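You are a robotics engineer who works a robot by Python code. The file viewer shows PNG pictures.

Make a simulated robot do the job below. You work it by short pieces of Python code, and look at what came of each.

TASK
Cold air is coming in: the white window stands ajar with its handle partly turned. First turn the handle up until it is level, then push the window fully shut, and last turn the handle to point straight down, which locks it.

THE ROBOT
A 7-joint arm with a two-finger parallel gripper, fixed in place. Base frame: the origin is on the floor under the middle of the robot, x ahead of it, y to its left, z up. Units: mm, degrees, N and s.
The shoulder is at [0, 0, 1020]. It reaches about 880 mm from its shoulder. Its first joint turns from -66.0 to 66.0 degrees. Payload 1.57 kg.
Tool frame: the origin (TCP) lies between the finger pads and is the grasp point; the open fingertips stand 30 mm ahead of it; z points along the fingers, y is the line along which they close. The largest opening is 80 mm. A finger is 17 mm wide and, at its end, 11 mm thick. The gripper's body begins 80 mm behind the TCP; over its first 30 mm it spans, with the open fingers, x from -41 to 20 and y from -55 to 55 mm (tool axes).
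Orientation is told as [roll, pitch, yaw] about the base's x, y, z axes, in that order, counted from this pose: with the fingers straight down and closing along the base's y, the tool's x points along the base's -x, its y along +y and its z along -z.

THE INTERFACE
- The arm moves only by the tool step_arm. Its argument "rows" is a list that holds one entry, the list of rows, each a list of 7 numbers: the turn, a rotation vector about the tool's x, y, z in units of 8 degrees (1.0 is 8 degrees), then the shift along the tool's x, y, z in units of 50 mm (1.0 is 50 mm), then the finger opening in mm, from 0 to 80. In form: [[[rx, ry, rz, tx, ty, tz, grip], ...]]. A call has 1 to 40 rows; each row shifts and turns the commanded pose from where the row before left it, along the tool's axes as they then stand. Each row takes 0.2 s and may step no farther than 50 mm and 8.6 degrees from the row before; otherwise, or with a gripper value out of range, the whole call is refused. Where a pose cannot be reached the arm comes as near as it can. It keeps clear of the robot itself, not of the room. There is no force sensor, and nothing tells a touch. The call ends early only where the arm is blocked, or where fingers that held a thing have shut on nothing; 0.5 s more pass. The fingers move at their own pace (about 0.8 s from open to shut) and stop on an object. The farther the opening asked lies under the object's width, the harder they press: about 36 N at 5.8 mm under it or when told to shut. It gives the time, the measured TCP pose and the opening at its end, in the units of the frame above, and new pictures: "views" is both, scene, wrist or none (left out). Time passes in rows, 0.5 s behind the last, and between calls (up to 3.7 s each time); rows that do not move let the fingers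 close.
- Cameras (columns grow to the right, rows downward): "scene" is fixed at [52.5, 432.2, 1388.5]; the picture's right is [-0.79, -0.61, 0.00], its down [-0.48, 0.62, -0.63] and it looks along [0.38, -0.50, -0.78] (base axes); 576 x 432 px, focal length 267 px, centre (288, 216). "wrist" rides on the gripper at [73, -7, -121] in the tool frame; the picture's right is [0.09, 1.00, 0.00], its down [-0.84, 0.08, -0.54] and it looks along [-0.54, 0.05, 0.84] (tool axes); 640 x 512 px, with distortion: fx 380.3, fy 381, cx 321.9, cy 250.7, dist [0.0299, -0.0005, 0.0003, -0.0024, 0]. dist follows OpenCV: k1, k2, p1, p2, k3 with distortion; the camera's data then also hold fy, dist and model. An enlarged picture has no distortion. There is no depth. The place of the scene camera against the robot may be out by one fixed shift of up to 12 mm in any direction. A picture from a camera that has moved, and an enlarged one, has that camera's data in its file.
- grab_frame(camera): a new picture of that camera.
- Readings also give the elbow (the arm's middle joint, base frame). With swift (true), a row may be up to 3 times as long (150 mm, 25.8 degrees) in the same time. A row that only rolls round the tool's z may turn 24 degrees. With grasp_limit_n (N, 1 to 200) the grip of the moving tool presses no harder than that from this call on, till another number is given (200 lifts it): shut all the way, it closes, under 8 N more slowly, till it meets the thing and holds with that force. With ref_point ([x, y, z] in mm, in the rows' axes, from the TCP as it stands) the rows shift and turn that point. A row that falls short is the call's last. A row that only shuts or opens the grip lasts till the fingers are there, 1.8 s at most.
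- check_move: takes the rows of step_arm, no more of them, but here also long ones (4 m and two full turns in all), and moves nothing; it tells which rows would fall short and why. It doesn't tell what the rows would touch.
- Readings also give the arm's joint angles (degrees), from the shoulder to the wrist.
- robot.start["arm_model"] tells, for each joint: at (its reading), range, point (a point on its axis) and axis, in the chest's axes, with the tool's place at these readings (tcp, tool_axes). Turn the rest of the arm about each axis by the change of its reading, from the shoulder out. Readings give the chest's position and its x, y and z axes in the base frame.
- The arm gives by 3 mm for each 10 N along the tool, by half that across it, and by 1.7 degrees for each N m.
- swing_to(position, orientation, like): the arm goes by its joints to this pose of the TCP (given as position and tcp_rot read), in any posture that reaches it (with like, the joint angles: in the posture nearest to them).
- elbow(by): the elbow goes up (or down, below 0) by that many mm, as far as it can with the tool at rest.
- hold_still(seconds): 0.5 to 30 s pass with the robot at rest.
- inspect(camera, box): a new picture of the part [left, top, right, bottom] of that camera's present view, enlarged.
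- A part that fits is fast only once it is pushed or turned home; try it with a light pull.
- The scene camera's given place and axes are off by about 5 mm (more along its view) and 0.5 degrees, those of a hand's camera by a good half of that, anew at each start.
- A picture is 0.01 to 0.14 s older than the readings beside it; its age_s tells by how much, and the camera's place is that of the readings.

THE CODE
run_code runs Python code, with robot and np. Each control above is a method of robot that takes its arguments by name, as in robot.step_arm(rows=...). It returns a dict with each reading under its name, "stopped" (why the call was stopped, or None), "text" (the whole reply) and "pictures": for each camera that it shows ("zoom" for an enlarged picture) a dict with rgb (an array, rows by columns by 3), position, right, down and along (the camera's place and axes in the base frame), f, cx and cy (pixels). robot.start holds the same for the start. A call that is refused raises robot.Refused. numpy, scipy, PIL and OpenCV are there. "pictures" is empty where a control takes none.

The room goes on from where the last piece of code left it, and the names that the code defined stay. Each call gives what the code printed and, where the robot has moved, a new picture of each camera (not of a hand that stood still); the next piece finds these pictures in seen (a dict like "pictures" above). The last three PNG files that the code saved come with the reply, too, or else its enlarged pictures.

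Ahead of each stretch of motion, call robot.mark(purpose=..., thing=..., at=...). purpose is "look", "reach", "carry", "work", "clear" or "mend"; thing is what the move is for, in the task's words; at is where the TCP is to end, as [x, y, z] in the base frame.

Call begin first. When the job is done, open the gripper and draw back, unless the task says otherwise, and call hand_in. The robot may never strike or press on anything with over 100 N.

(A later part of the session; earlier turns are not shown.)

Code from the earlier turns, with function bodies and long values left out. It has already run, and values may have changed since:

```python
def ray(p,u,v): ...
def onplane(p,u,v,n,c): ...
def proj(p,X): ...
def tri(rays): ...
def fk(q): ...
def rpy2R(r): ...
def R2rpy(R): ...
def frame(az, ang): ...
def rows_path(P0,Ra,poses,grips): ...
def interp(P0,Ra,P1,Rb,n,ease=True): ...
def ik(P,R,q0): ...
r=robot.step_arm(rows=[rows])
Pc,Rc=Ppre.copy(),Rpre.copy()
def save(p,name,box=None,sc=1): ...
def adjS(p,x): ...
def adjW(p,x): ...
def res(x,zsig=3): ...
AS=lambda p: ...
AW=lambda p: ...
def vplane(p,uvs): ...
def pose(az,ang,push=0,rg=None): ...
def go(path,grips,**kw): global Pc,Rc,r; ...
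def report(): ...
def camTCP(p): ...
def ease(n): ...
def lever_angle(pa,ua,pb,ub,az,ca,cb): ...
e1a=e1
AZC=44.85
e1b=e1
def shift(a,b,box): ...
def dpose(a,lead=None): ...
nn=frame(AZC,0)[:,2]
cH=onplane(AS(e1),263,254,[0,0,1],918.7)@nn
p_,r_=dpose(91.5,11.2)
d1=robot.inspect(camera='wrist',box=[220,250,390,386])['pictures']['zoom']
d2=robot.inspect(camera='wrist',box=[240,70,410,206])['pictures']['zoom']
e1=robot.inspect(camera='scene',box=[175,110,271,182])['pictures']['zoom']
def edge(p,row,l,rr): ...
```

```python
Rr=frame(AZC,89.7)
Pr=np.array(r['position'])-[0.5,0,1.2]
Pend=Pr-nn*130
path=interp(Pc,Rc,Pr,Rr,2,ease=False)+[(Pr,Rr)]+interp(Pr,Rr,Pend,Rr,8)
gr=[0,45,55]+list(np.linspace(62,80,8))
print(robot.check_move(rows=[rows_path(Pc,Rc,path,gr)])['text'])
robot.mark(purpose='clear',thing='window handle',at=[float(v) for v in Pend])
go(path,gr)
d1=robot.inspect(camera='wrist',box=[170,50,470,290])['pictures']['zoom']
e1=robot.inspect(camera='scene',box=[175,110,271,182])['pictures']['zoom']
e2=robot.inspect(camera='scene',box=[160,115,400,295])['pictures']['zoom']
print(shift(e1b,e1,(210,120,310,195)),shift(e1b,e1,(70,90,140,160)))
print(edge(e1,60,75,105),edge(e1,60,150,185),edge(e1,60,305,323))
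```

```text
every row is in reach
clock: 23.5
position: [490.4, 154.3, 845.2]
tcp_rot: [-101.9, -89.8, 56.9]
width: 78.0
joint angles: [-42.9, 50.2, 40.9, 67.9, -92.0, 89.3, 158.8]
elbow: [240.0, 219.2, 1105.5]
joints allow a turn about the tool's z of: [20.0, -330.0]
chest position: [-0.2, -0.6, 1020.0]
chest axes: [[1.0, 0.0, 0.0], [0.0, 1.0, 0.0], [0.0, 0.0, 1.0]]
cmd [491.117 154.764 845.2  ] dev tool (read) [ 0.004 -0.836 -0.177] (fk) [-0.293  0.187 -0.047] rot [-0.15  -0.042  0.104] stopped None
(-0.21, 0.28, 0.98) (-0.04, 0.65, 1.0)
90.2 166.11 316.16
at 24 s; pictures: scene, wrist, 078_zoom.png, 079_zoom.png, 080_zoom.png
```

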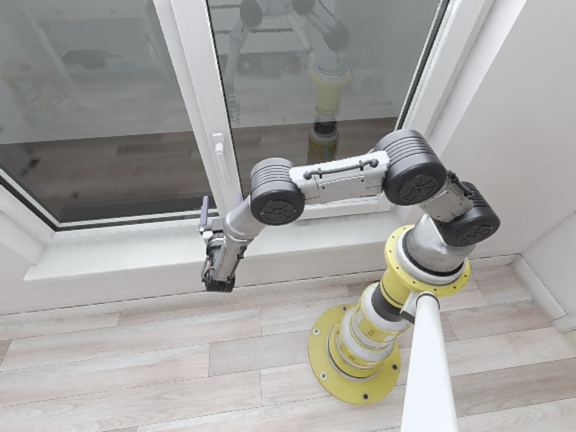

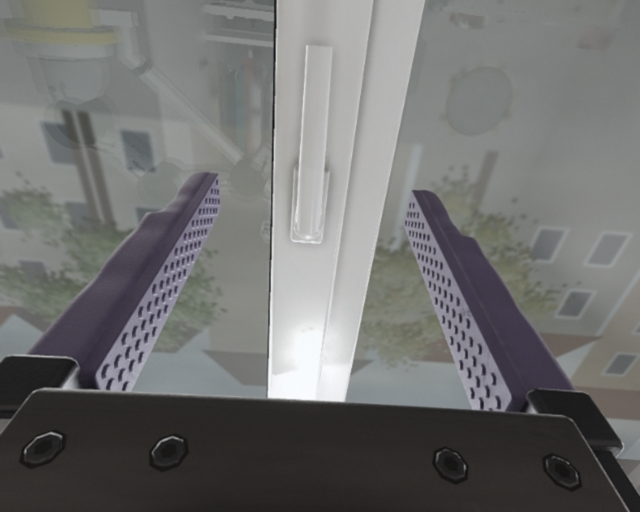

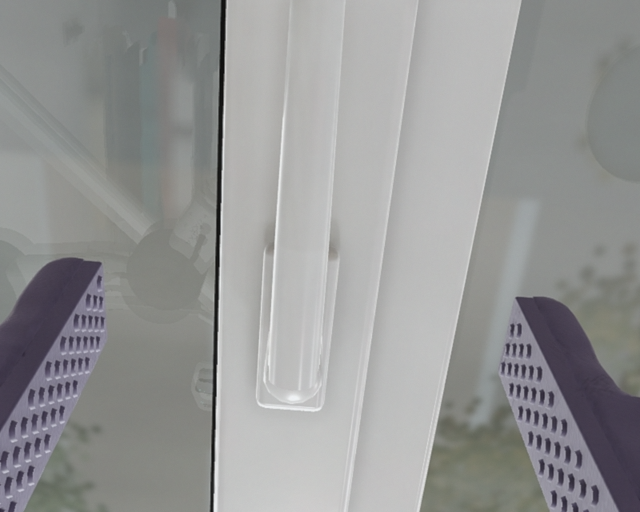

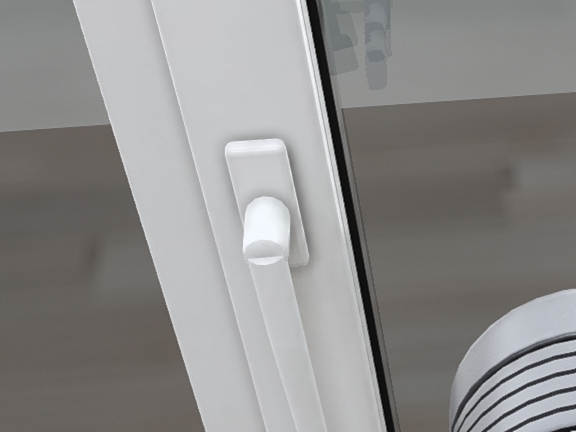

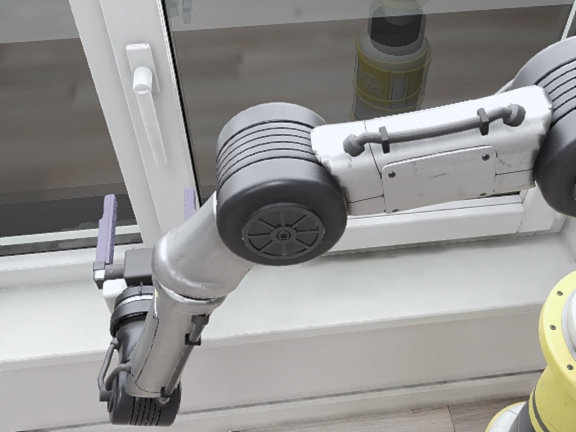

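```python
print(lever_angle(AW(d1),(293.5,383),AW(d1),(317,5),AZC,cH,cH+3)[0])
print(lever_angle(AS(e1),(268,264),AS(e1),(309.5,430),AZC,cH+3,cH+3)[0])
```

```text
88.63
89.8
at 24 s; pictures: none, as the robot has not moved
```

Request:
hand_in()

```text
Handed in.
```

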